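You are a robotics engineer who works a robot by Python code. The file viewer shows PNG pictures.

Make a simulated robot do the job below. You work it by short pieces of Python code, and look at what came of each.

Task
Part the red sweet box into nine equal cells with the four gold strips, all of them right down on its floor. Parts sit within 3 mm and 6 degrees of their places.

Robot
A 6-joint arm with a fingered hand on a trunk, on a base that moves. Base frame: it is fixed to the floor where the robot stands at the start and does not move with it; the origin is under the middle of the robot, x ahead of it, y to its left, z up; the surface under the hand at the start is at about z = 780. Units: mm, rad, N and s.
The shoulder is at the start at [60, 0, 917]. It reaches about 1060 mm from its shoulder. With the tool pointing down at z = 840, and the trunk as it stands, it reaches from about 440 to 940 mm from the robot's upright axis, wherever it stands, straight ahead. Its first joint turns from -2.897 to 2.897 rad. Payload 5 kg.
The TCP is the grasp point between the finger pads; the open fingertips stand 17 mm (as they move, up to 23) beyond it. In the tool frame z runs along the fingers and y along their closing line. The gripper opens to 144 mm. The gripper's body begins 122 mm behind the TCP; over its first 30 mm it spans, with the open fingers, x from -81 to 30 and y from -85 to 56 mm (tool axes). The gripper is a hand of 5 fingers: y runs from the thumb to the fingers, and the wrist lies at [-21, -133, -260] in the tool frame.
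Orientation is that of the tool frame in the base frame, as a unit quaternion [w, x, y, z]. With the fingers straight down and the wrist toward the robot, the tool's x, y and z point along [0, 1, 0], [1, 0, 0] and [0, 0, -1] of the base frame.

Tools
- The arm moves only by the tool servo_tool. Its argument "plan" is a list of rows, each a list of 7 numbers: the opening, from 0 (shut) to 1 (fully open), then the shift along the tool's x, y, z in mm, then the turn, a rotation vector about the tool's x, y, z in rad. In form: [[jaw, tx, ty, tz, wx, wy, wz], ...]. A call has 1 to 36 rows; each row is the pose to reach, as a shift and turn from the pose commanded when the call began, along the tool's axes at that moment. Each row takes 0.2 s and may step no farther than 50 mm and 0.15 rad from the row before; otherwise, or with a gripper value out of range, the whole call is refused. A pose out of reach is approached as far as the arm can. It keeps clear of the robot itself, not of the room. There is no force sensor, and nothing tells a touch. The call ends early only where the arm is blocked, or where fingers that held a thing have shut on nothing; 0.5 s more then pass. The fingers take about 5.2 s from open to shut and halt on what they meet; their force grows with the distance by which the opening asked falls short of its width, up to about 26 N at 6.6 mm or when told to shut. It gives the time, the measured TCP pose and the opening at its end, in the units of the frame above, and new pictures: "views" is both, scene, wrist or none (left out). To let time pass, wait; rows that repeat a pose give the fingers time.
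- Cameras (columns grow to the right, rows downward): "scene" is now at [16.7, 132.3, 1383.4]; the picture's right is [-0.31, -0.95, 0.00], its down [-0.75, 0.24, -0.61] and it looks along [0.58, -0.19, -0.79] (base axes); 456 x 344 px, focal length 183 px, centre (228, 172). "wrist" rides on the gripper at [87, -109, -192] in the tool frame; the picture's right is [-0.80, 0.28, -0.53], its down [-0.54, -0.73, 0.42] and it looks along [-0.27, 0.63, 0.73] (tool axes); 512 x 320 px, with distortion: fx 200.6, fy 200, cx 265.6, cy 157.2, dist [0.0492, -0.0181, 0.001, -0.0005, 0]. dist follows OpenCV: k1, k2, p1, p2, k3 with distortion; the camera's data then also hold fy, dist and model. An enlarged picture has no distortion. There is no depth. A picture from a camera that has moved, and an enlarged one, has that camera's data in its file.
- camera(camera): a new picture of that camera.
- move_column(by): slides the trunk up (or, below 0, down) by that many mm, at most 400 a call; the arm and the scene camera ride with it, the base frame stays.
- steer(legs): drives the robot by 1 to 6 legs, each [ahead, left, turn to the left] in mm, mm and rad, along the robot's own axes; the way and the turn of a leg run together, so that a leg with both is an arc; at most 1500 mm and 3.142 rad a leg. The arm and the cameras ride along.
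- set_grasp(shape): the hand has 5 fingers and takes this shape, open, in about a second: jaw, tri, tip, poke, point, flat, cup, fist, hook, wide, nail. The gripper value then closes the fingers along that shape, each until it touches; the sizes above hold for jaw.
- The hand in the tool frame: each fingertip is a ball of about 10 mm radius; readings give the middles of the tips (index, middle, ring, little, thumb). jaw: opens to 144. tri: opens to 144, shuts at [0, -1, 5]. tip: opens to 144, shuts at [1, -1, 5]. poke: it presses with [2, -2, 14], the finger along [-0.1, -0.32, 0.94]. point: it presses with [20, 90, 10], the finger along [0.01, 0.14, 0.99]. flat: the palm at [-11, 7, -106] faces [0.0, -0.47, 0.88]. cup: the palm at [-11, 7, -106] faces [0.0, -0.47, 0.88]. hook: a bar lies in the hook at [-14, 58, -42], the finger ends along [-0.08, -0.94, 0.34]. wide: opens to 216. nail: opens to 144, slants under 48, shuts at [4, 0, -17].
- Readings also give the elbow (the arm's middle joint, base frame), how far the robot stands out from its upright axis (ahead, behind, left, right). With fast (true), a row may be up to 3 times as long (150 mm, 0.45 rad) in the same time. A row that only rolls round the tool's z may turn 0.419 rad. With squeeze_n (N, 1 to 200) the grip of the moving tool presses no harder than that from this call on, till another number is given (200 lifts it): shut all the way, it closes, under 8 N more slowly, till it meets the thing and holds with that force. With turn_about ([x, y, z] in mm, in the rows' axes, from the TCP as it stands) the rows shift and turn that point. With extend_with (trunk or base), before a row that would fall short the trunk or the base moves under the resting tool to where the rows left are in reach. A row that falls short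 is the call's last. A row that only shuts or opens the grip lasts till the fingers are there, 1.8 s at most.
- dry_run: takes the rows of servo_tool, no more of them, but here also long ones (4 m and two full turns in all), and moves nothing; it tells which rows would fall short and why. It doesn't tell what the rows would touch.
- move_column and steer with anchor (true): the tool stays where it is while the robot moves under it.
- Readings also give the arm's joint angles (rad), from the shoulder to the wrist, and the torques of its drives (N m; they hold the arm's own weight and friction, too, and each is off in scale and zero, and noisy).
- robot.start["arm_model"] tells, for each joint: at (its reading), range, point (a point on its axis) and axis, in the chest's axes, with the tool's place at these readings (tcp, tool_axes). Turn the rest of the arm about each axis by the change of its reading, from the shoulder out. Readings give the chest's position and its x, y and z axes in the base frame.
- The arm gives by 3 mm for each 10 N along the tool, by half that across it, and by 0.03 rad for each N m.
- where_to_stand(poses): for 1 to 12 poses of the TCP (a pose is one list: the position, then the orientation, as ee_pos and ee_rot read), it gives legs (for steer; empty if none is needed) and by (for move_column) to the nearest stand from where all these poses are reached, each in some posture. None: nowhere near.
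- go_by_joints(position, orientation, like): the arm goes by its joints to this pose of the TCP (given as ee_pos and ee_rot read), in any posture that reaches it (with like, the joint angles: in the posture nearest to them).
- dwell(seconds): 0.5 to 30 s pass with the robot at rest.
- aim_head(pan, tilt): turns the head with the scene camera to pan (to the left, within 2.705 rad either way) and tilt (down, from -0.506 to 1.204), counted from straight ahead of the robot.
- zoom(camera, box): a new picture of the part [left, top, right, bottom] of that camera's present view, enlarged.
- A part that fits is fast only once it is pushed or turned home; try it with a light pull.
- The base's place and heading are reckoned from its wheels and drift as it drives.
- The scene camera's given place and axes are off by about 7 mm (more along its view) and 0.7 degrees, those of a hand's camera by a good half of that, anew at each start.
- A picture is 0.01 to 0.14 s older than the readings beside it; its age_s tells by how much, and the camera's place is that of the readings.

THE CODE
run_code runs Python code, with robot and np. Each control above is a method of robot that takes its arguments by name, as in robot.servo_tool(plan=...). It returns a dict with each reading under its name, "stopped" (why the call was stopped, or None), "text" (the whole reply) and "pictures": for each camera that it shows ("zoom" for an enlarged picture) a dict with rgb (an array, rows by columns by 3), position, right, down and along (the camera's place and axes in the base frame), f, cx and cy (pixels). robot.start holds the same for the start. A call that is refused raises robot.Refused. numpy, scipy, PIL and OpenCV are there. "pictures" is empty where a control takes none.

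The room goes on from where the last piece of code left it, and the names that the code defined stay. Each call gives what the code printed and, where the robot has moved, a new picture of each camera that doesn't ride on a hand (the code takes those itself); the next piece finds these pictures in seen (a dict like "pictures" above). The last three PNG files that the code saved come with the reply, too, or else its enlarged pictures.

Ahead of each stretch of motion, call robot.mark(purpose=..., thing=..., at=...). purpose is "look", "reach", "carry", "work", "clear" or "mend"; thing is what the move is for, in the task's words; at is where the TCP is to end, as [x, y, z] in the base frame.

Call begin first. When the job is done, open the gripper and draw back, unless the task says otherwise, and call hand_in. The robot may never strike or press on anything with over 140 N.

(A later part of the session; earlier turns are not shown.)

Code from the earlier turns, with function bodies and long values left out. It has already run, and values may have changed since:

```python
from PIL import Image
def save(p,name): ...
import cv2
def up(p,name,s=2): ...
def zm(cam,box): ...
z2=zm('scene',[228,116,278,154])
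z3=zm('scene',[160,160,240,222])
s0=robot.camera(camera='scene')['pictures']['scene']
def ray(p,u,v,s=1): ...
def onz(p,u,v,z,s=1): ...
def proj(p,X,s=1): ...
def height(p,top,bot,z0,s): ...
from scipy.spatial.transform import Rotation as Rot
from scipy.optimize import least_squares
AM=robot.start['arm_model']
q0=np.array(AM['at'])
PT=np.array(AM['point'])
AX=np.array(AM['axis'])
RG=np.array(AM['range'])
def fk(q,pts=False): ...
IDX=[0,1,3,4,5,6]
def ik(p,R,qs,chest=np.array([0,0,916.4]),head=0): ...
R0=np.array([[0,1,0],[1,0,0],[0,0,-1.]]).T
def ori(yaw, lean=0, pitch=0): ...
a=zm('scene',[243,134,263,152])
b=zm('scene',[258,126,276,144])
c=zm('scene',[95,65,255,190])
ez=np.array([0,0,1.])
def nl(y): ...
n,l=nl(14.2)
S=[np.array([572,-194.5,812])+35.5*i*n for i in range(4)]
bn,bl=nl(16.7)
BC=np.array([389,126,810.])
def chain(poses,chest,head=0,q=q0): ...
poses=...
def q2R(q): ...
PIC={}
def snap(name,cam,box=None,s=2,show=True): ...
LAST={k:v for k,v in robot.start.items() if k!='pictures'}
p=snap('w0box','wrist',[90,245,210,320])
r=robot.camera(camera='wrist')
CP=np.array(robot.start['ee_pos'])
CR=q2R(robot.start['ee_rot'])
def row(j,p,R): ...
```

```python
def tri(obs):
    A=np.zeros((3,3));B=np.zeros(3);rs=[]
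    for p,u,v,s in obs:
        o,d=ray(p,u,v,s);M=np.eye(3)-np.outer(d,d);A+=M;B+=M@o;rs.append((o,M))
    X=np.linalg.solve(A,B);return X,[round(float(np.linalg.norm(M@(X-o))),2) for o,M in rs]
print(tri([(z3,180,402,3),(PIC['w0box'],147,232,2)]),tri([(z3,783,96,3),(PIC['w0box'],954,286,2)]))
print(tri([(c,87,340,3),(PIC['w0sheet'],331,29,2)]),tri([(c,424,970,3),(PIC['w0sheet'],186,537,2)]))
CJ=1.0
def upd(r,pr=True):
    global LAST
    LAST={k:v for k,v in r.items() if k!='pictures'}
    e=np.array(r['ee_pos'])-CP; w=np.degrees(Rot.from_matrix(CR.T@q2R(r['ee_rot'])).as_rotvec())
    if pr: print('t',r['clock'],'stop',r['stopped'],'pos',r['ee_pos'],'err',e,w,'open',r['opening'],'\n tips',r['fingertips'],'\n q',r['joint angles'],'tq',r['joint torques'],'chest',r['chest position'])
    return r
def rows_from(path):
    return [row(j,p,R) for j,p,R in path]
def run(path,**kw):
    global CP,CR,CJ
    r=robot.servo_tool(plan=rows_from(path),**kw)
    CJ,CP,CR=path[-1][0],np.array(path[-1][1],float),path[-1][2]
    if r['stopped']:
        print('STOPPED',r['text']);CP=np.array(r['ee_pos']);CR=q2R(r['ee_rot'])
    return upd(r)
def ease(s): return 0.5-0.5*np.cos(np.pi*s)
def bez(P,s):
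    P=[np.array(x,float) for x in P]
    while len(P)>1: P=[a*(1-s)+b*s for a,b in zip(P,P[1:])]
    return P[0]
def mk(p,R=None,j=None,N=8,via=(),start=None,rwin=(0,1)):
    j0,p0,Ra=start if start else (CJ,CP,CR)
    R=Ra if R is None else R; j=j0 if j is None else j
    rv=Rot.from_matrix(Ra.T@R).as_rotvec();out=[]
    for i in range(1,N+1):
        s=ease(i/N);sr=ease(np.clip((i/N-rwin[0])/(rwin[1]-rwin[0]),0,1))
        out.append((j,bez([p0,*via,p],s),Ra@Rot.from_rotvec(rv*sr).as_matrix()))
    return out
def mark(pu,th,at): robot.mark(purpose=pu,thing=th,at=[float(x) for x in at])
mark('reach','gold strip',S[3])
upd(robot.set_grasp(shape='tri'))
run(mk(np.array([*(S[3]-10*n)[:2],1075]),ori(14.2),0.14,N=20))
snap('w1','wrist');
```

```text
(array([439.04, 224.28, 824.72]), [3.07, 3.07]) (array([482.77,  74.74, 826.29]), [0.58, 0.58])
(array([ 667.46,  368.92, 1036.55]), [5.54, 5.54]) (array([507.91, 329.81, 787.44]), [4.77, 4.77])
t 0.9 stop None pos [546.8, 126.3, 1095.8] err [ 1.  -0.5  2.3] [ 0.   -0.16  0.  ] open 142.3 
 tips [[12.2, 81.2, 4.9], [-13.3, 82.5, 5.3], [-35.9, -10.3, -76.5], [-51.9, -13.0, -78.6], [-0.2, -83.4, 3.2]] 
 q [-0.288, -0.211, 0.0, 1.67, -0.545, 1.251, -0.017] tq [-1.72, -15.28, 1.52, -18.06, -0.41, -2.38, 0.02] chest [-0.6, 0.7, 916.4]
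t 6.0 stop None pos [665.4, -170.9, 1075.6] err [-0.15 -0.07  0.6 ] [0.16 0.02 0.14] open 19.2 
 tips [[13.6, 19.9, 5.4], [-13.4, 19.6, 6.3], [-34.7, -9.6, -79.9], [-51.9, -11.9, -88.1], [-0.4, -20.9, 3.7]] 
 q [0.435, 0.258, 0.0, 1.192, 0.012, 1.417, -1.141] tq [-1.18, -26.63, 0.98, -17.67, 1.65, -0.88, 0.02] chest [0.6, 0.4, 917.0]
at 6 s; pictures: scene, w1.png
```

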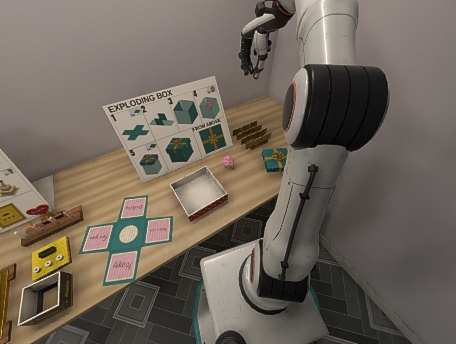

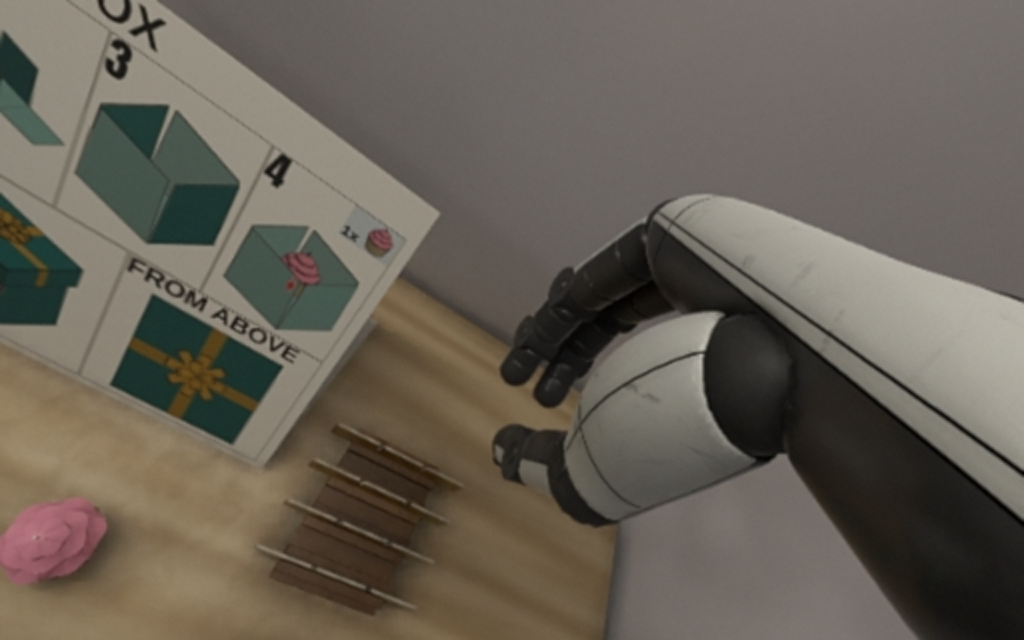

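```python
snap('w1rack','wrist',[100,205,270,312],s=3)
snap('w1rackA','wrist',[122,258,214,315],s=3)
snap('w1sheet','wrist',[10,90,250,240],show=False)
snap('s1rack','scene',[220,108,292,162],show=False)
snap('s1box','scene',[160,160,240,222],show=False)
snap('s1hand','scene',[212,28,288,85],show=False)
snap('w1hand','wrist',[215,170,330,242],show=False)
r=robot.move_column(by=-150);CP=CP-150*ez;upd(r)
snap('w2','wrist');
```

```text
t 8.5 stop None pos [665.0, -172.0, 927.0] err [-0.55 -1.17  2.  ] [ 0.18 -0.14  0.14] open 19.2 
 tips [[13.6, 19.9, 5.4], [-13.4, 19.6, 6.3], [-34.7, -9.6, -79.9], [-51.9, -11.9, -88.1], [-0.4, -20.9, 3.7]] 
 q [0.435, 0.258, 0.0, 1.19, 0.012, 1.415, -1.141] tq [-1.63, -26.27, 1.0, -16.98, 1.87, -1.03, -0.01] chest [0.6, -0.2, 767.6]
at 8 s; pictures: scene, w1rack.png, w1rackA.png, w2.png
```

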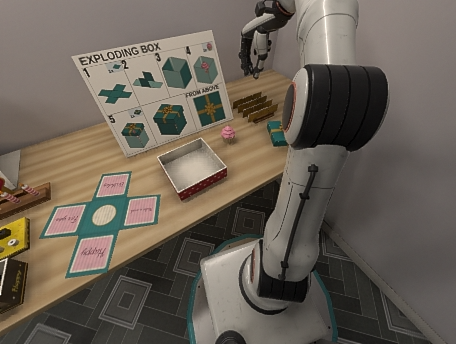

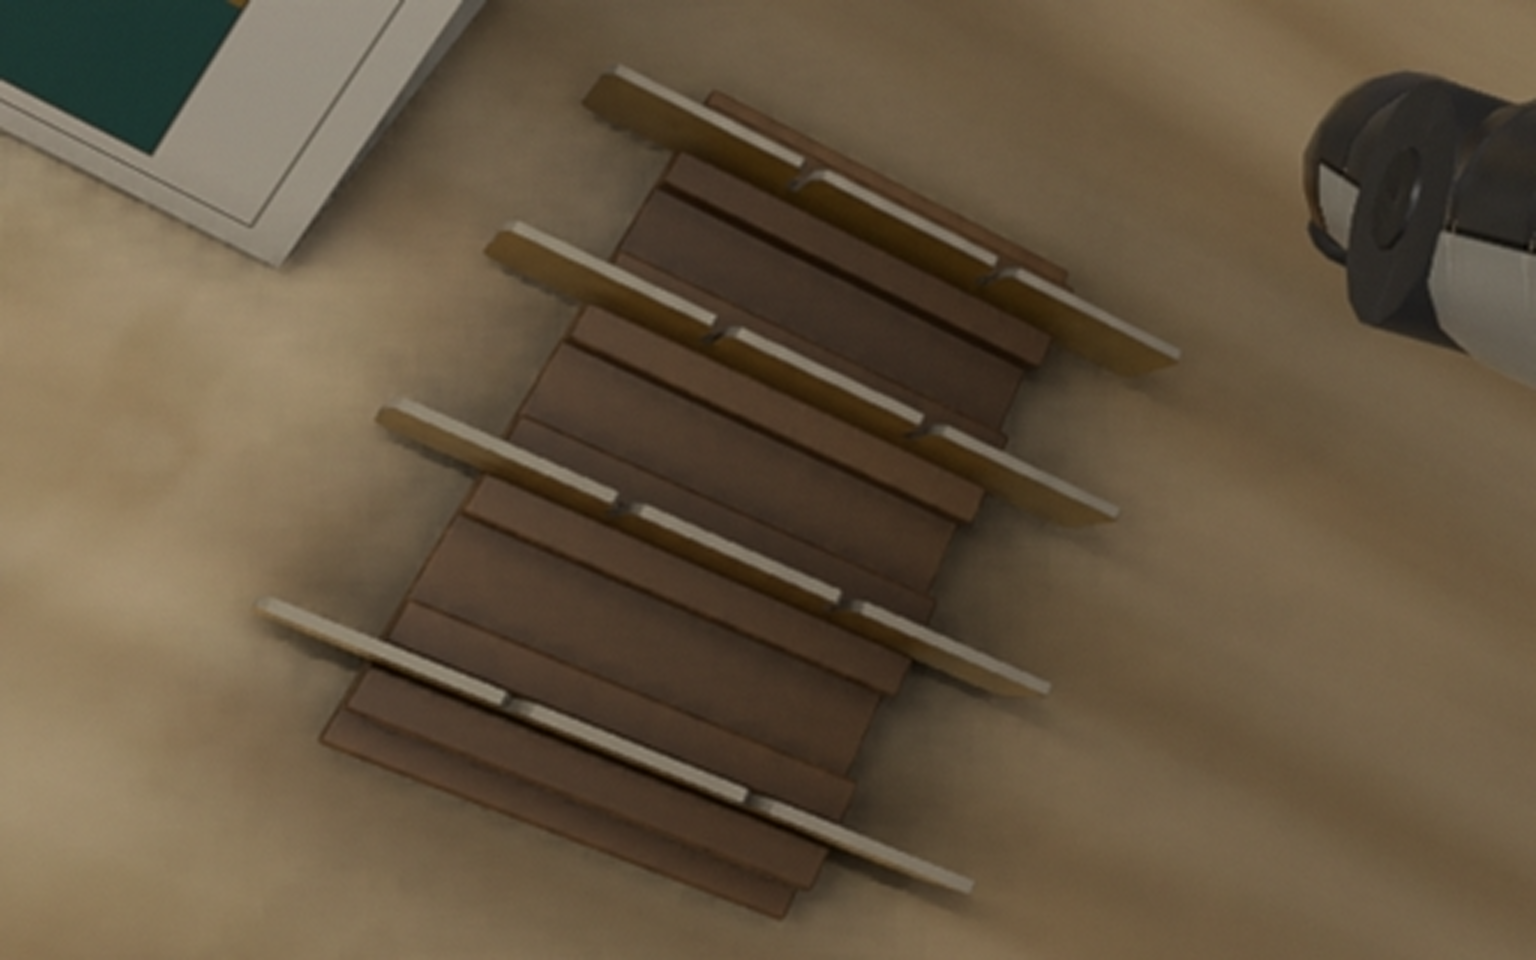

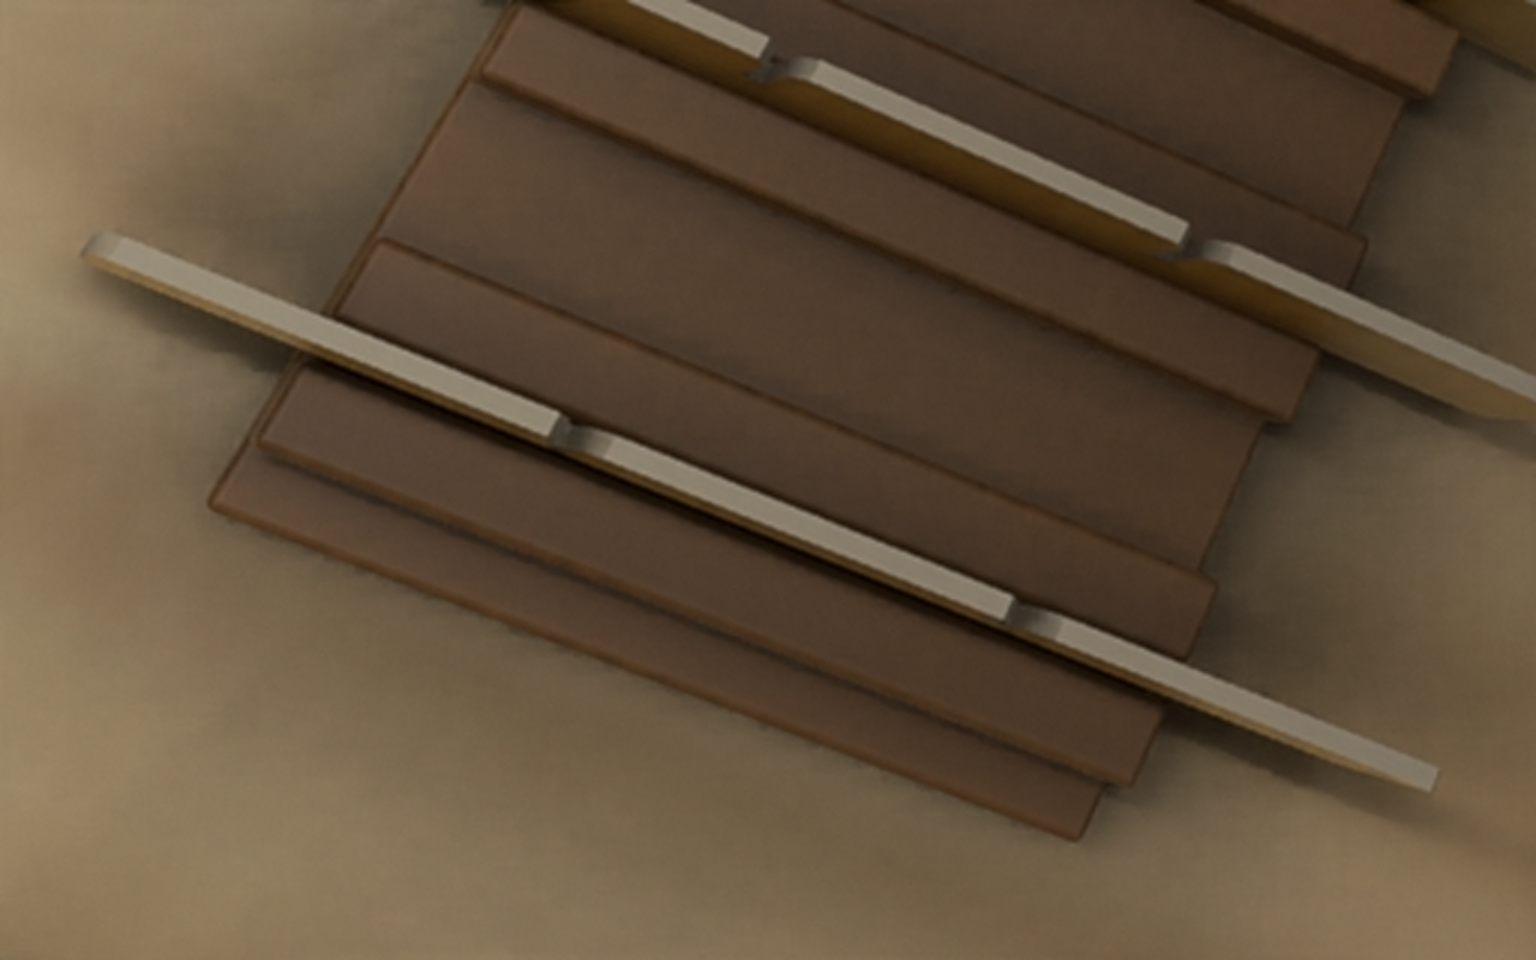

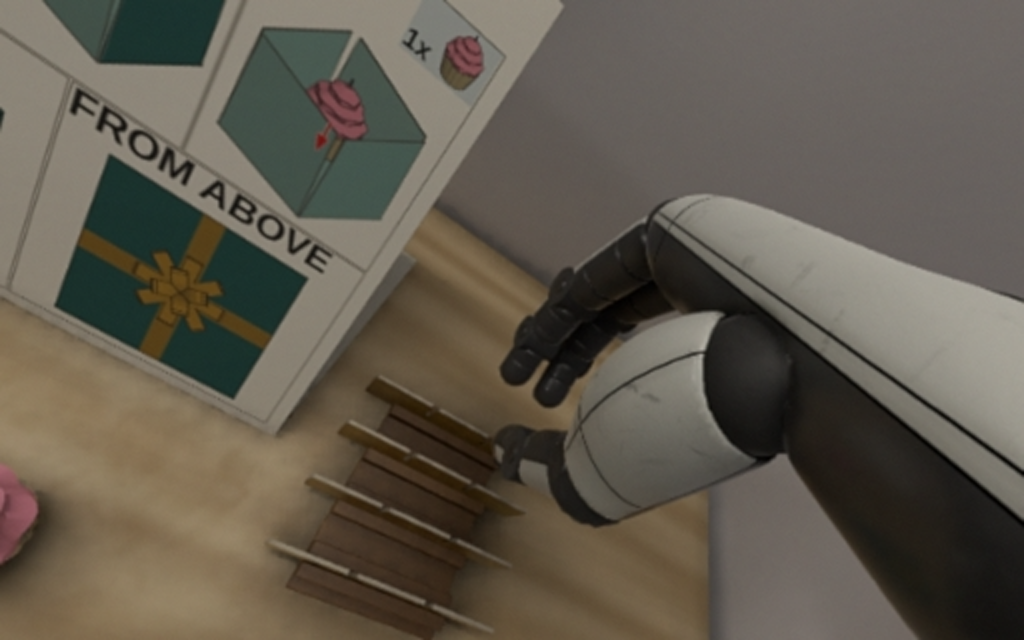

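```python
snap('w2rack','wrist',[90,182,300,319],s=3)
snap('w2rackA','wrist',[130,245,256,319],show=False)
snap('w2rackB','wrist',[150,183,270,262],show=False)
snap('w2sheet','wrist',[10,20,290,225],show=False)
snap('s2rack','scene',[218,82,286,133],s=3)
snap('s2box','scene',[150,135,236,202],s=3)
snap('s2sheet','scene',[65,20,235,160],show=False)
snap('s2sheetR','scene',[140,25,260,130],show=False)
snap('s2hand','scene',[212,28,288,85],show=False)
for k,p in PIC.items():
    L=p['last'];R=q2R(L['ee_rot'])
    if p['cam']=='wrist': print(k,R.T@(p['position']-L['ee_pos']),(R.T@p['along']*100),(R.T@p['right']*100),L['ee_rot'])
    else: print(k,p['position'],p['along']*100,p['right']*100,L['chest position'])
```

```text
s0 [  16.7  132.3 1383.4] [ 58.2  -18.72 -79.13] [-30.53 -95.23   0.07] [-0.6, 0.7, 916.4]
z2 [  16.7  132.3 1383.4] [ 58.2  -18.72 -79.13] [-30.53 -95.23   0.07] [-0.6, 0.7, 916.4]
z3 [  16.7  132.3 1383.4] [ 58.2  -18.72 -79.13] [-30.53 -95.23   0.07] [-0.6, 0.7, 916.4]
c0 [  16.7  132.3 1383.4] [ 58.2  -18.72 -79.13] [-30.53 -95.23   0.07] [-0.6, 0.7, 916.4]
w0 [  86.8 -108.1 -192.3] [-26.77  62.6   73.24] [-79.58  28.48 -53.43] [0.0, 0.707, 0.707, 0.0]
w0box [  86.8 -108.1 -192.3] [-26.77  62.6   73.24] [-79.58  28.48 -53.43] [0.0, 0.707, 0.707, 0.0]
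w0sheet [  86.8 -108.1 -192.3] [-26.77  62.6   73.24] [-79.58  28.48 -53.43] [0.0, 0.707, 0.707, 0.0]
s0hand [  16.7  132.3 1383.4] [ 58.2  -18.72 -79.13] [-30.53 -95.23   0.07] [-0.6, 0.7, 916.4]
w1 [  86.14 -107.95 -191.67] [-26.71  62.62  73.26] [-79.5   28.62 -53.47] [-0.001, 0.615, 0.788, -0.001]
w1rack [  86.14 -107.95 -191.67] [-26.71  62.62  73.26] [-79.5   28.62 -53.47] [-0.001, 0.615, 0.788, -0.001]
w1rackA [  86.14 -107.95 -191.67] [-26.71  62.62  73.26] [-79.5   28.62 -53.47] [-0.001, 0.615, 0.788, -0.001]
w1sheet [  86.14 -107.95 -191.67] [-26.71  62.62  73.26] [-79.5   28.62 -53.47] [-0.001, 0.615, 0.788, -0.001]
s1rack [  17.5  131.2 1383.5] [ 58.16 -18.66 -79.18] [-30.53 -95.23   0.02] [0.6, 0.4, 917.0]
s1box [  17.5  131.2 1383.5] [ 58.16 -18.66 -79.18] [-30.53 -95.23   0.02] [0.6, 0.4, 917.0]
s1hand [  17.5  131.2 1383.5] [ 58.16 -18.66 -79.18] [-30.53 -95.23   0.02] [0.6, 0.4, 917.0]
w1hand [  86.14 -107.95 -191.67] [-26.71  62.62  73.26] [-79.5   28.62 -53.47] [-0.001, 0.615, 0.788, -0.001]
w2 [  86.6  -108.28 -190.57] [-26.41  62.67  73.31] [-79.72  28.59 -53.17] [0.0, 0.615, 0.788, -0.002]
w2rack [  86.6  -108.28 -190.57] [-26.41  62.67  73.31] [-79.72  28.59 -53.17] [0.0, 0.615, 0.788, -0.002]
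w2rackA [  86.6  -108.28 -190.57] [-26.41  62.67  73.31] [-79.72  28.59 -53.17] [0.0, 0.615, 0.788, -0.002]
w2rackB [  86.6  -108.28 -190.57] [-26.41  62.67  73.31] [-79.72  28.59 -53.17] [0.0, 0.615, 0.788, -0.002]
w2sheet [  86.6  -108.28 -190.57] [-26.41  62.67  73.31] [-79.72  28.59 -53.17] [0.0, 0.615, 0.788, -0.002]
s2rack [  17.3  131.3 1234.1] [ 58.16 -18.66 -79.18] [-30.53 -95.23   0.02] [0.6, -0.2, 767.6]
s2box [  17.3  131.3 1234.1] [ 58.16 -18.66 -79.18] [-30.53 -95.23   0.02] [0.6, -0.2, 767.6]
s2sheet [  17.3  131.3 1234.1] [ 58.16 -18.66 -79.18] [-30.53 -95.23   0.02] [0.6, -0.2, 767.6]
s2sheetR [  17.3  131.3 1234.1] [ 58.16 -18.66 -79.18] [-30.53 -95.23   0.02] [0.6, -0.2, 767.6]
s2hand [  17.3  131.3 1234.1] [ 58.16 -18.66 -79.18] [-30.53 -95.23   0.02] [0.6, -0.2, 767.6]
at 8 s; pictures: w2rack.png, s2rack.png, s2box.png
```

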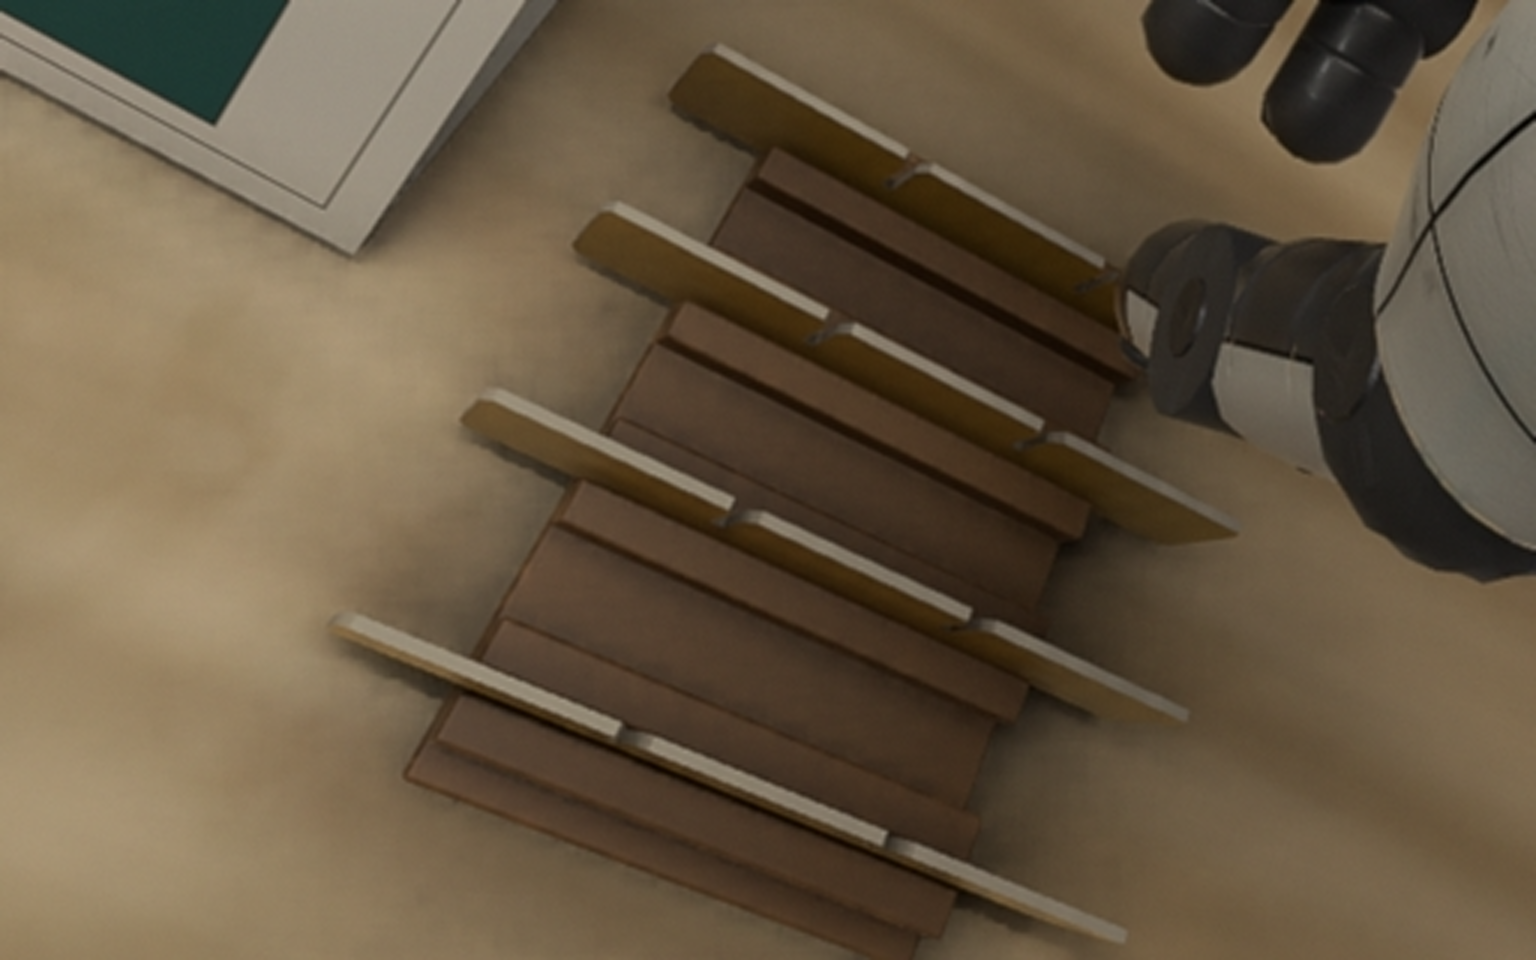

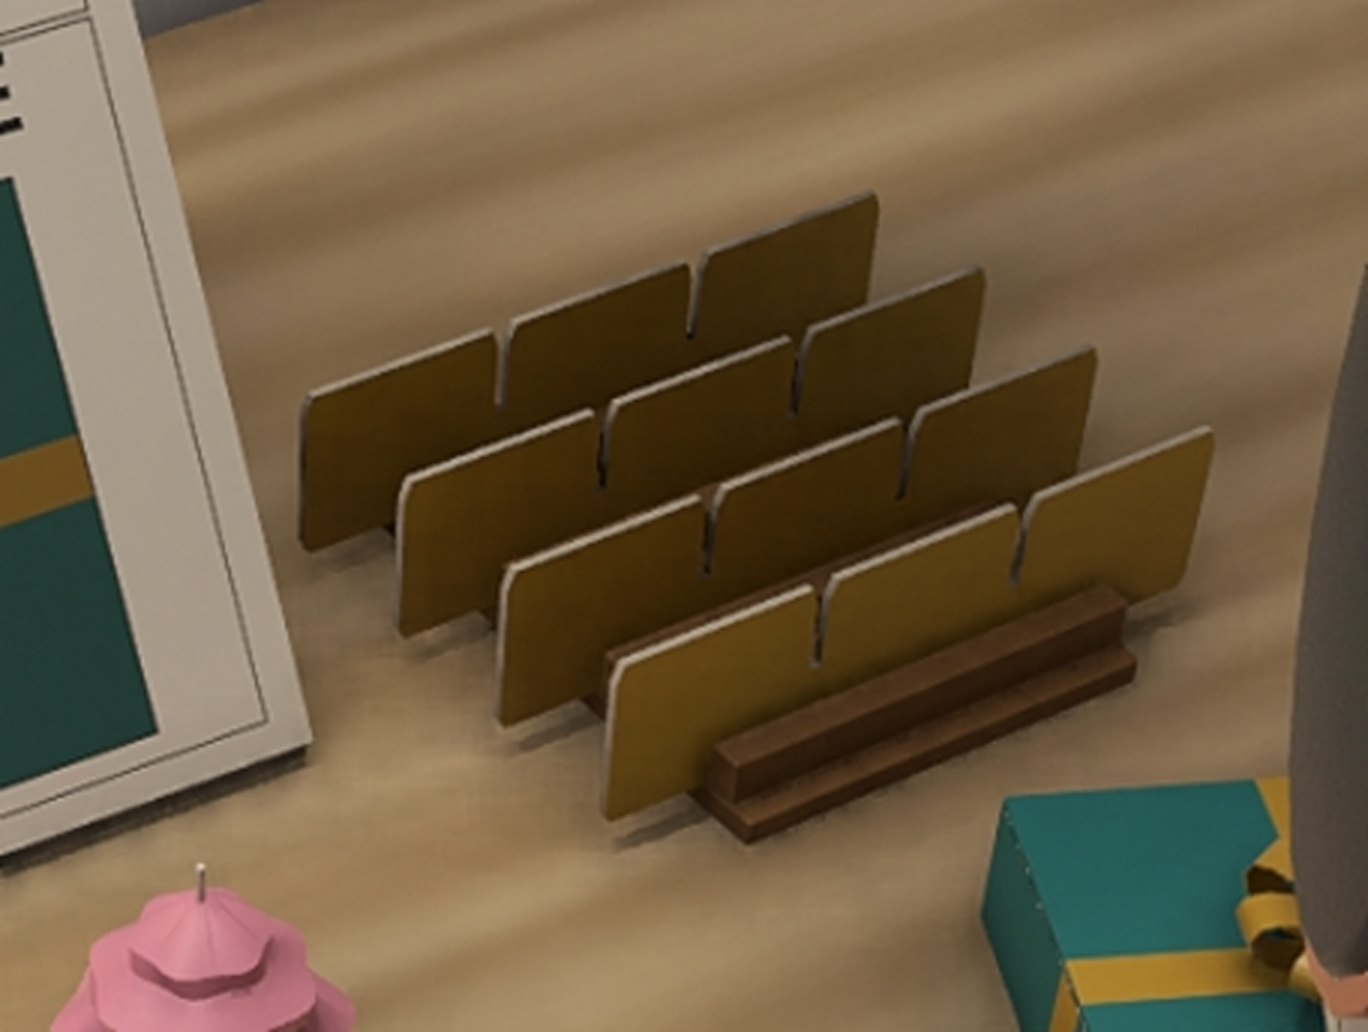

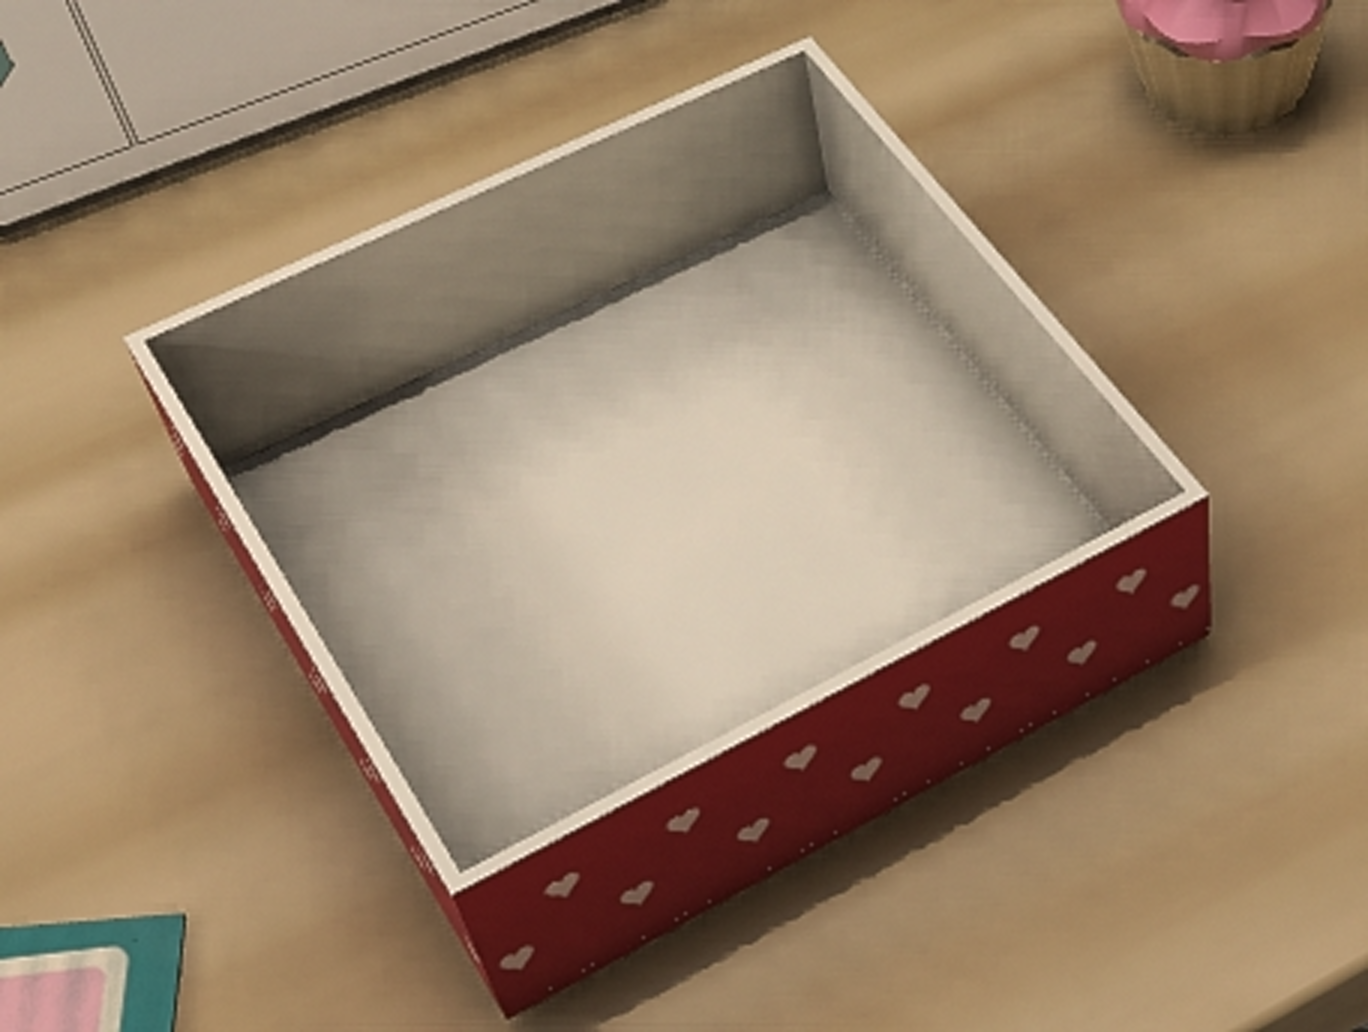

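```python
from scipy.ndimage import map_coordinates, gaussian_filter1d
M=dict(scene=np.zeros(6),wrist=np.zeros(6),box=np.array([389,126,823.5,16.7]),bdim=np.array([148.,3,43.5,40.5]),
       sdim=np.array([146.5,38,3,24.7,3.6]))
for i in range(4): M[f'S{i}']=np.r_[(S[i])[:2],804,14.2,0,0]
def cal(p,M=None):
    M=M or globals()['M'];e=M[p['cam']];R=np.stack([p['right'],p['down'],p['along']],1)
    R2=R@Rot.from_rotvec(np.radians(e[3:])).as_matrix()
    q=dict(p);q.update(position=p['position']+R@e[:3],right=R2[:,0],down=R2[:,1],along=R2[:,2]);return q
def boxpt(M,a,b,kind,key='box'):
    x,y,z,yaw=M[key];W,t,H,D=M['bdim'];N,L=nl(yaw);h=W/2+(t if kind[0]=='o' else 0)
    return np.array([x,y,z-{'ot':0,'it':0,'ob':H,'ib':D}[kind]])+a*h*N+b*h*L
CO=[(1,1),(1,-1),(-1,-1),(-1,1)]
OBS=[]
def addbox(pic,s,kind,pts,key='box',sig=0.6):
    for (a,b),q in zip(CO,pts):
        if q: OBS.append((pic,s,q,(lambda M,a=a,b=b:boxpt(M,a,b,kind,key)),sig))
addbox('z3',3,'ot',[(180,402),(783,96),(1146,556),(494,940)]);addbox('z3',3,'it',[(197,403),(779,109),(1128,552),(499,920)])
addbox('z3',3,'ob',[0,0,(1146,657),(531,1027)]);addbox('z3',3,'ib',[0,(796,216),0,0])
addbox('s2box',3,'ot',[(124,338),(810,37),(1209,494),(453,895)]);addbox('s2box',3,'it',[(145,341),(805,51),(1186,490),(458,874)])
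addbox('s2box',3,'ob',[0,0,(1210,632),(510,1020)]);addbox('s2box',3,'ib',[0,(829,189),0,0])
addbox('w0box',2,'ot',[(147,232),(954,286),0,0]);addbox('w0box',2,'it',[(160,253),(938,302),0,0])
def addpt(name,obs,sig=0.6):
    if name not in M: M[name]=tri([(cal(PIC[p]),*q,s) for p,s,q in obs])[0]
    for p,s,q in obs: OBS.append((p,s,q,(lambda M:M[name]),sig))
addpt('pBR',[('s2rack',3,(313,741)),('z2',3,(146,803)),('w1rack',3,(282,266)),('w2rack',3,(356,254))])
addpt('pFr',[('s2rack',3,(265,721)),('z2',3,(93,782)),('w1rack',3,(252,226)),('w2rack',3,(326,208))])
addpt('pTe',[('s2rack',3,(158,733)),('c0',3,(1110,664)),('w1rack',3,(152,155)),('w2rack',3,(216,125))])
addpt('pTL',[('c0',3,(87,340)),('w0sheet',2,(331,29))])
addpt('pBL',[('c0',3,(424,970)),('w0sheet',2,(186,537))])
addpt('pTR',[('c0',3,(1014,89)),('w1',2,(440,214)),('w2',2,(564,7))])
addpt('pRL',[('s2rack',3,(749,822)),('z2',3,(652,912)),('w1rack',3,(322,738)),('w1rackA',3,(212,503)),('w2rack',3,(407,773))],1)
addpt('pRR',[('s2rack',3,(1136,660)),('z2',3,(1108,697)),('w1rack',3,(782,916)),('w1rackA',3,(1080,836))],1)
addpt('pRa',[('s2rack',3,(737,764)),('z2',3,(638,848)),('w1rackA',3,(262,438)),('w2rack',3,(440,738))],1)
# strip frame: columns u (along, left), v (normal), w (toward slots)
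def spose(v):
    N,L=nl(v[3]);return v[:3],np.stack([L,-N,ez],1)@Rot.from_euler('XY',[v[4],v[5]],degrees=True).as_matrix()
def sedges(M):
    L,H,t,p,w=M['sdim'];E=[]
    for a,b in [(-L/2+4,-p-6),(-p+6,p-6),(p+6,L/2-4)]: E.append(((a,H/2),(b,H/2),(0,1)))
    for a,b in [(-L/2+4,-52),(-52,0),(0,52),(52,L/2-4)]: E.append(((a,-H/2),(b,-H/2),(0,-1)))
    for s in (-1,1):
        E.append(((s*L/2,-H/2+5),(s*L/2,H/2-5),(s,0)))
        for s2 in (-1,1): E.append(((s*p+s2*w/2,2),(s*p+s2*w/2,H/2-7),(-s2,0)))
    return E
def spts(M,pose,spec):
    c,R=pose;E=np.array(sedges(M));t=M['sdim'][2];k=spec[:,0].astype(int);f=spec[:,1:2]
    uw=E[k,0]*(1-f)+E[k,1]*f
    return c+np.c_[uw[:,0],spec[:,2]*t/2,uw[:,1]]@R.T
def find_edge(img,uv,nr,pol,rad,thr):
    tg=np.array([-nr[1],nr[0]]);s=np.arange(-rad-2,rad+2.01,0.25)
    P=uv+s[:,None,None]*nr+np.arange(-2,3)[None,:,None]*tg
    if P[...,0].min()<0 or P[...,1].min()<0 or P[...,0].max()>img.shape[1]-1 or P[...,1].max()>img.shape[0]-1: return None
    g=pol*gaussian_filter1d(map_coordinates(img,[P[...,1],P[...,0]],order=1).mean(1),2,order=1)*4
    g=g[8:-8];i=int(np.argmax(g))
    if g[i]<thr or i in(0,len(g)-1): return None
    return uv+nr*(s[8+i]+0.125*(g[i-1]-g[i+1])/(g[i-1]-2*g[i]+g[i+1]))
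def hidden(X,o,occ):
    L,H=M['sdim'][:2]
    for c,R in occ:
        a=R.T@(o-c);b=R.T@(X-c)
        if a[1]*b[1]<0:
            x=a+(b-a)*a[1]/(a[1]-b[1])
            if abs(x[0])<L/2+4 and abs(x[2])<H/2+5: return True
    return False
def strip_obs(pic,posef,rad=3,occ=(),skip=(),thr=3,ok=None,sig=0.7):
    p=cal(PIC[pic]);c,R=posef(M);o=R.T@(p['position']-c);sv=np.sign(o[1]);img=p['rgb'][...,2].astype(float);spec=[];Q=[];Nn=[]
    for k,(a,b,m) in enumerate(sedges(M)):
        if k in skip: continue
        ln=np.hypot(b[0]-a[0],b[1]-a[1]);vis=(o[0]-a[0])*m[0]+(o[2]-a[1])*m[1]>0
        m3=R@np.array([m[0],0,m[1]])
        for side,pol in [(sv,1)]+([(-sv,-1)] if vis and m3[2]>0.7 else []):
            for f in np.linspace(0,1,max(3,int(ln/5))):
                X=spts(M,(c,R),np.array([[k,f,side],[k,f+0.01,side]]))
                if hidden(X[0],p['position'],occ) or (ok and not ok(X[0],p)): continue
                u=proj(p,np.r_[X,[X[0]+m3]]);tg=u[1]-u[0];tg/=np.linalg.norm(tg);nr=np.array([-tg[1],tg[0]])
                if nr@(u[2]-u[0])<0: nr=-nr
                e=find_edge(img,u[0],nr,pol,rad,thr)
                if e is not None: spec.append([k,f,side]);Q.append(e);Nn.append(nr)
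    spec=np.array(spec).reshape(-1,3)
    return (pic,lambda M:spts(M,posef(M),spec),np.array(Q).reshape(-1,2),np.array(Nn).reshape(-1,2),sig)
def solve(keys,EO=(),obs=None,prior=None,pr=True):
    obs=OBS if obs is None else obs;EO=[e for e in EO if len(e[2])]
    sz=[len(M[k]) for k in keys];ix=np.cumsum([0]+sz)
    def un(x):
        m=dict(M)
        for i,k in enumerate(keys): m[k]=x[ix[i]:ix[i+1]]
        return m
    def f(x):
        m=un(x);C={};r=[]
        def g(k):
            if k not in C: C[k]=cal(PIC[k],m)
            return C[k]
        for pic,s,q,fn,sig in obs: r.append((proj(g(pic),fn(m),s)[0]-q)/s/sig)
        for pic,fn,Q,Nn,sig in EO: r.append(((proj(g(pic),fn(m))-Q)*Nn).sum(1)/sig)
        r.append(m['scene']/[6,6,9,.6,.6,.6]);r.append(m['wrist']/[3,3,4.5,.35,.35,.35])
        if prior: r.append(prior(m))
        return np.concatenate(r)
    s=least_squares(f,np.concatenate([M[k] for k in keys]),loss='soft_l1',x_scale='jac')
    M.update(un(s.x));sd=np.sqrt(np.diag(np.linalg.pinv(s.jac.T@s.jac)))
    if pr:
        print('rms',np.sqrt(np.mean(s.fun**2)).round(2),'med',np.median(abs(s.fun)).round(2),len(s.fun))
        for i,k in enumerate(keys): print(k,M[k],'+-',sd[ix[i]:ix[i+1]])
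    return s
PK=[k for k in M if k[0]=='p']
solve(['scene','wrist','box','bdim']+PK)
print(tri([(cal(PIC['w1rackA']),90,248,3),(cal(PIC['s2rack']),612,668,3),(cal(PIC['w2rack']),335,620,3)]),tri([(cal(PIC['w1rackA']),1436,780,3),(cal(PIC['s2rack']),1210,428,3),(cal(PIC['w2rack']),1125,936,3)]))
```

```text
rms 0.57 med 0.33 128
scene [ 0.36 -2.53 -5.27 -0.04 -0.32  0.56] +- [3.49 3.35 6.46 0.1  0.15 0.17]
wrist [ 0.12 -1.34 10.72  0.01 -0.1   0.25] +- [2.63 2.84 5.95 0.13 0.12 0.17]
box [393.05 130.06 825.06  16.07] +- [3.63 3.01 5.23 0.22]
bdim [149.67   3.04  44.28  42.02] +- [0.51 0.12 0.47 0.55]
pBR [603.4  -78.34 784.  ] +- [3.39 2.75 5.1 ]
pFr [604.62 -68.85 790.49] +- [3.37 2.74 5.09]
pTe [602.27 -45.43 795.01] +- [3.34 2.74 5.12]
pTL [ 663.59  363.44 1045.71] +- [3.99 3.41 5.76]
pBL [514.33 331.73 789.66] +- [3.28 3.16 5.71]
pTR [ 752.41  -47.77 1043.34] +- [3.68 2.71 5.44]
pRL [ 550.45 -150.66  784.78] +- [3.62 2.82 5.07]
pRR [ 574.6  -247.22  783.98] +- [3.8  2.87 5.11]
pRa [ 556.52 -149.51  794.52] +- [3.61 2.81 5.08]
(array([ 558.78, -122.44,  821.27]), [0.43, 0.43, 0.16]) (array([ 595.33, -265.96,  820.66]), [0.26, 0.25, 0.49])
at 8 s; pictures: none, as the robot has not moved
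```

```python
# tool pose from wrist camera data (averaged mount)
def mount():
    seenL=[];P=[];Rs=[]
    for k,p in PIC.items():
        if p['cam']=='wrist' and not any(p['last'] is x for x in seenL):
            seenL.append(p['last']);R=q2R(p['last']['ee_rot']);P.append(R.T@(p['position']-p['last']['ee_pos']));Rs.append(R.T@np.stack([p['right'],p['down'],p['along']],1))
    return np.mean(P,0),Rot.from_matrix(Rs).mean().as_matrix()
MP,MR=mount()
def tool(pic):
    p=PIC[pic];R=Rot.from_matrix(np.stack([p['right'],p['down'],p['along']],1)).as_matrix()@MR.T
    return p['position']-R@MP,R
def draw(pic,lines=(),dots=(),s=3,name=None,gain=1.0):
    p=cal(PIC[pic]);im=cv2.resize(np.clip(255*(p['rgb']/255.)**(1/gain),0,255).astype(np.uint8),None,fx=s,fy=s,interpolation=cv2.INTER_CUBIC)
    for X,col in lines: cv2.polylines(im,[np.round(proj(p,np.array(X),s)*16).astype(np.int32)],False,col,1,cv2.LINE_AA,4)
    for q in dots: cv2.circle(im,tuple(np.round((np.array(q)+.5)*s-.5).astype(int)),2,(255,0,0),-1)
    Image.fromarray(im).save((name or pic)+'.png')
def ball(pic,X,r=10):
    o=cal(PIC[pic])['position'];d=(X-o)/np.linalg.norm(X-o);a=np.cross(d,ez);a/=np.linalg.norm(a);b=np.cross(d,a);t=np.linspace(0,2*np.pi,40)[:,None]
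    return X+r*(np.cos(t)*a+np.sin(t)*b)
def tips(wp):
    p,R=tool(wp);return p+np.array(PIC[wp]['last']['fingertips'])@R.T
snap('w2hand','wrist',[225,160,325,245],show=False)
snap('s2tip','scene',[230,52,270,82],show=False)
for k in('w2hand','s2tip'): draw(k,[(ball(k,X),(0,255,0)) for X in tips('w2')],gain=1.5)
```

```text
at 8 s; pictures: w2hand.png, s2tip.png
```

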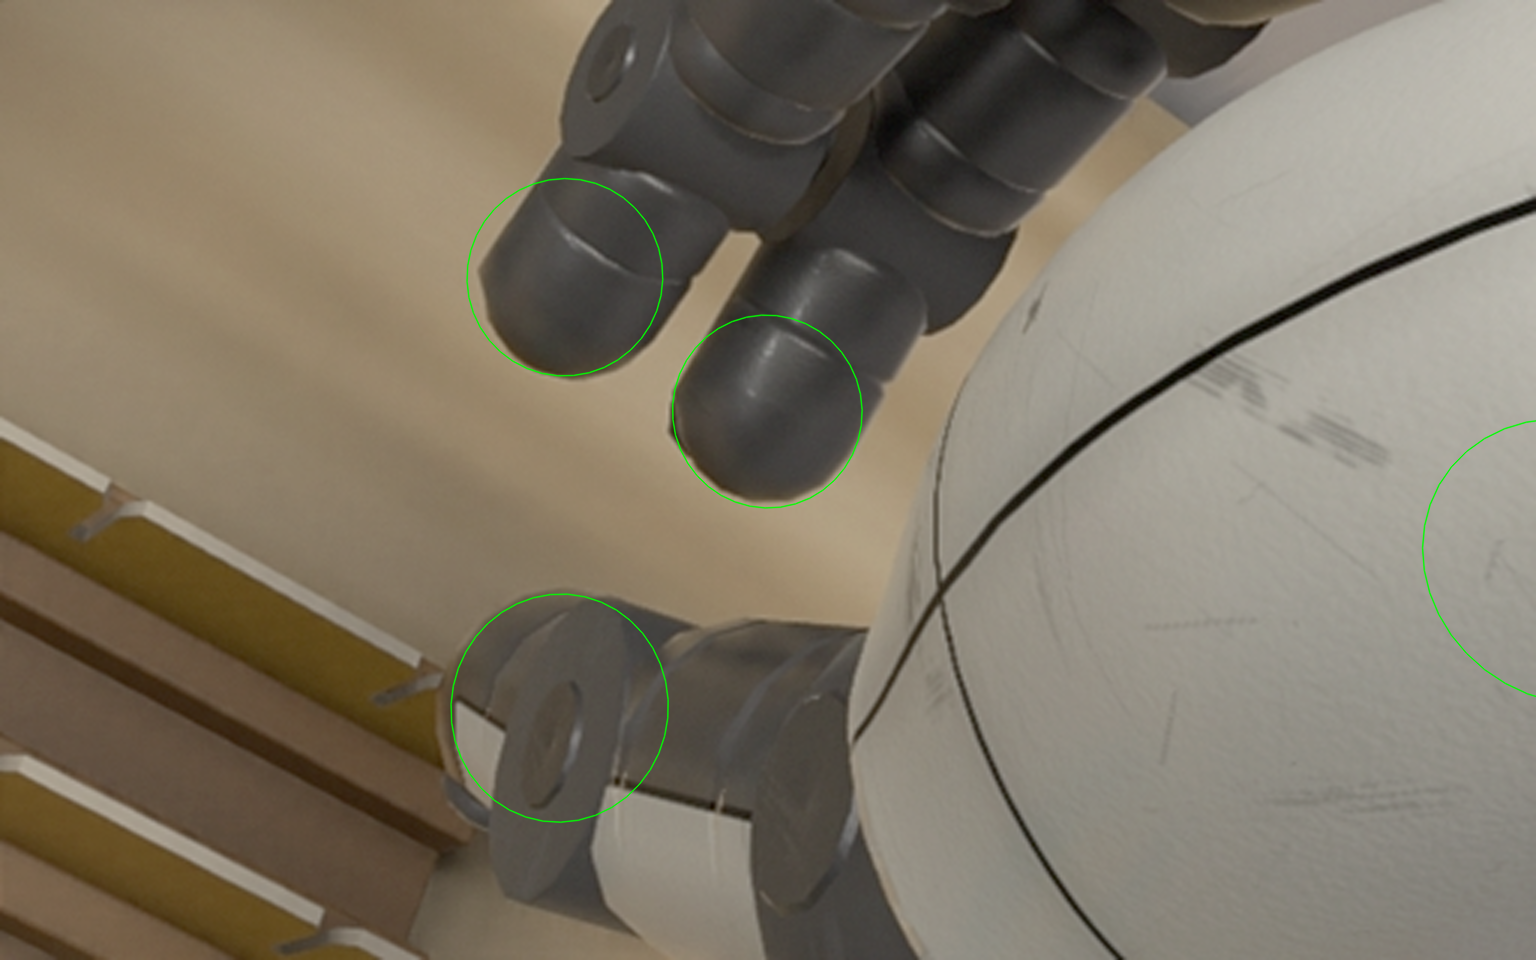

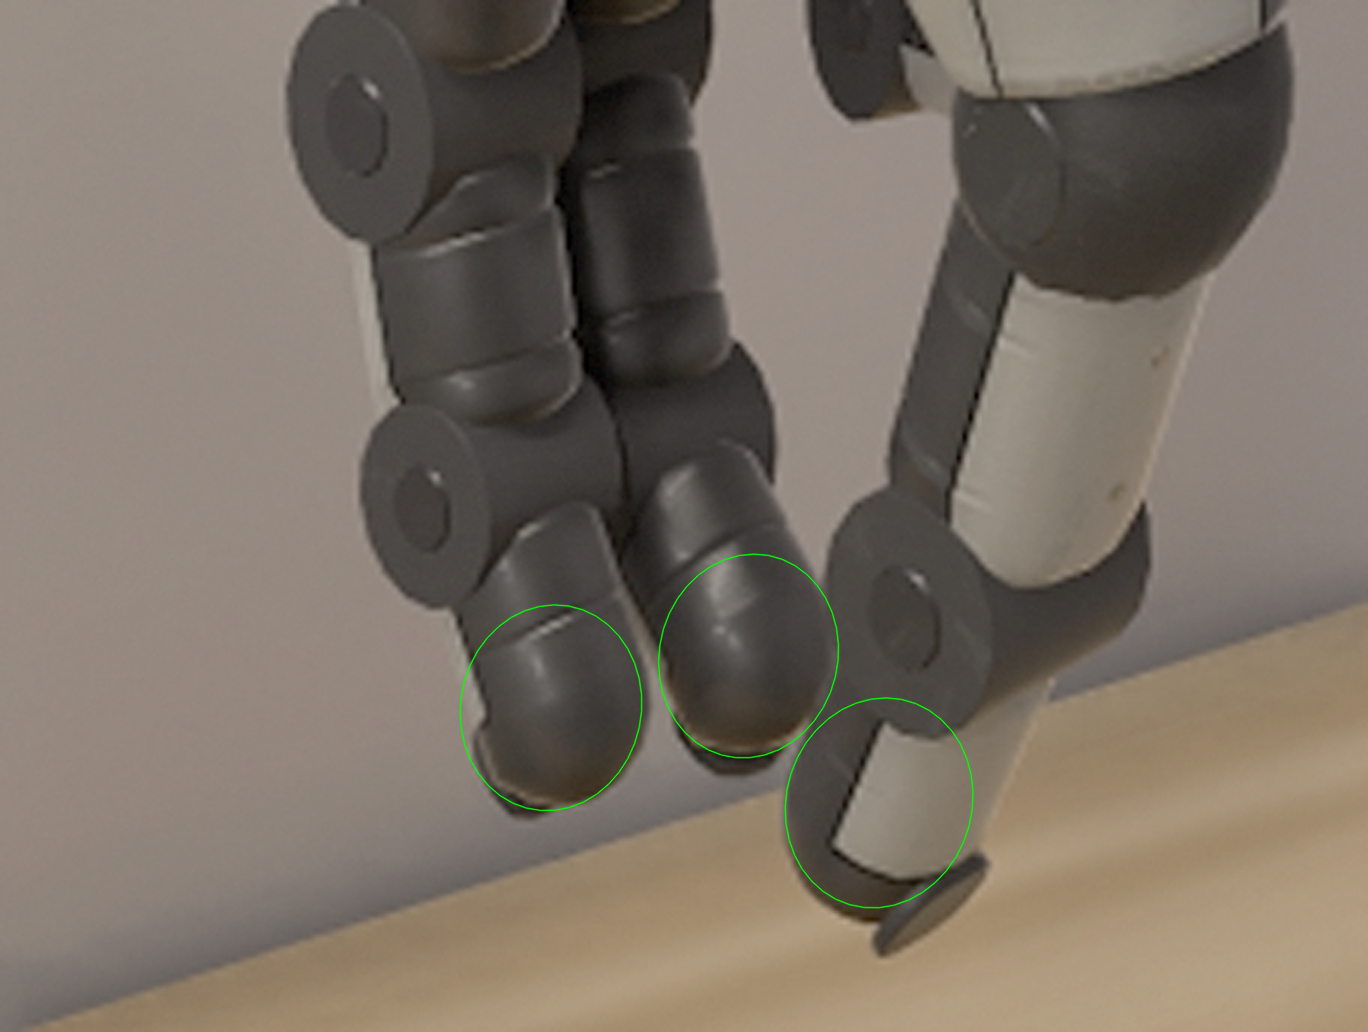

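```python
T=tips('w2')
for pic,qs in [('w2hand',[(578,285),(770,408),(560,712)]),('s2tip',[(560,703),(748,652),(882,805)])]:
    for i,q in enumerate(qs): OBS.append((pic,3,q,(lambda M,X=T[i]:X),2.0))
solve(['scene','wrist','box','bdim']+PK,pr=False)
A=tri([(cal(PIC['w1rackA']),90,248,3),(cal(PIC['s2rack']),612,668,3),(cal(PIC['w2rack']),335,620,3)])[0];B=tri([(cal(PIC['w1rackA']),1436,780,3),(cal(PIC['s2rack']),1210,428,3),(cal(PIC['w2rack']),1125,936,3)])[0]
M['sdim']=np.array([149,38,3,25.2,3.6])
for i in range(4): M[f'S{i}']=np.r_[((A+B)/2+36*i*n)[:2],(A+B)[2]/2-18,14.2,0,0]
def outline(pose,side):
    L,H,t,p,w=M['sdim'];c=2.5
    P=[(-L/2+c,-H/2),(L/2-c,-H/2),(L/2,-H/2+c),(L/2,H/2-c),(L/2-c,H/2)]
    for s in(p,-p): P+=[(s+w/2+2,H/2),(s+w/2,H/2-4),(s+w/2,0),(s-w/2,0),(s-w/2,H/2-4),(s-w/2-2,H/2)]
    P+=[(-L/2+c,H/2),(-L/2,H/2-c),(-L/2,-H/2+c),P[0]]
    return pose[0]+np.array([(u,side*t/2,w_) for u,w_ in P])@pose[1].T
def front(pic,pose): return outline(pose,np.sign((cal(PIC[pic])['position']-pose[0])@pose[1][:,1]))
SK=[f'S{i}' for i in range(4)]
for rad in(4,2):
    EO0=[strip_obs(pic,(lambda M,k=k:spose(M[k])),rad,occ=[spose(M[j]) for j in SK if j!=k],skip=(4,5)+((7,8,9,10,11,12,3,6) if pic[0]=='w' and k in('S0','S1') else ())) for k in SK for pic in('z2','s2rack','w1rack','w2rack')]
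    solve(['scene','wrist','box','bdim','sdim']+SK+PK,EO0,prior=lambda m:np.array([m[k][5]/0.05 for k in SK]),pr=rad==2)
for pic in('s2rack','w2rack'): draw(pic,[(front(pic,spose(M[k])),(0,255,0)) for k in SK],np.concatenate([e[2] for e in EO0 if e[0]==pic]),gain=1.3)
```

```text
rms 7.26 med 0.16 1066
scene [ 1.05  1.84 -9.44  0.23 -0.42  0.46] +- [2.26 1.47 3.41 0.06 0.1  0.13]
wrist [ 0.16 -2.65  5.23  0.1  -0.18  0.14] +- [0.72 0.92 3.3  0.1  0.08 0.13]
box [390.6  131.56 825.83  16.25] +- [1.75 1.61 2.53 0.17]
bdim [150.49   3.02  44.55  41.83] +- [0.43 0.14 0.53 0.52]
sdim [149.28  35.91   2.26  25.11   3.09] +- [0.23 0.23 0.03 0.07 0.13]
S0 [ 574.93 -193.36  806.36   14.2    -0.14   -0.01] +- [1.99 1.11 2.44 0.18 0.39 0.05]
S1 [ 610.11 -184.69  806.39   14.2    -0.21   -0.01] +- [1.96 1.06 2.46 0.18 0.43 0.05]
S2 [ 644.94 -175.77  806.55   14.18    0.21   -0.01] +- [1.93 1.   2.48 0.18 0.31 0.05]
S3 [ 679.84 -166.64  806.72   14.12    0.1     0.02] +- [1.92 0.97 2.51 0.18 0.35 0.05]
pBR [600.53 -76.47 787.39] +- [1.89 1.12 2.48]
pFr [601.73 -66.95 793.84] +- [1.89 1.12 2.47]
pTe [599.32 -43.44 798.13] +- [1.88 1.14 2.48]
pTL [ 664.37  368.75 1046.24] +- [2.52 2.21 3.11]
pBL [511.95 334.88 791.07] +- [1.8  1.76 3.4 ]
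pTR [ 749.35  -45.58 1047.74] +- [2.39 1.15 2.7 ]
pRL [ 547.65 -149.06  788.02] +- [1.96 1.18 2.47]
pRR [ 572.13 -245.72  787.34] +- [2.05 1.15 2.51]
pRa [ 553.72 -147.91  797.74] +- [1.96 1.17 2.47]
at 8 s; pictures: s2rack.png, w2rack.png
```

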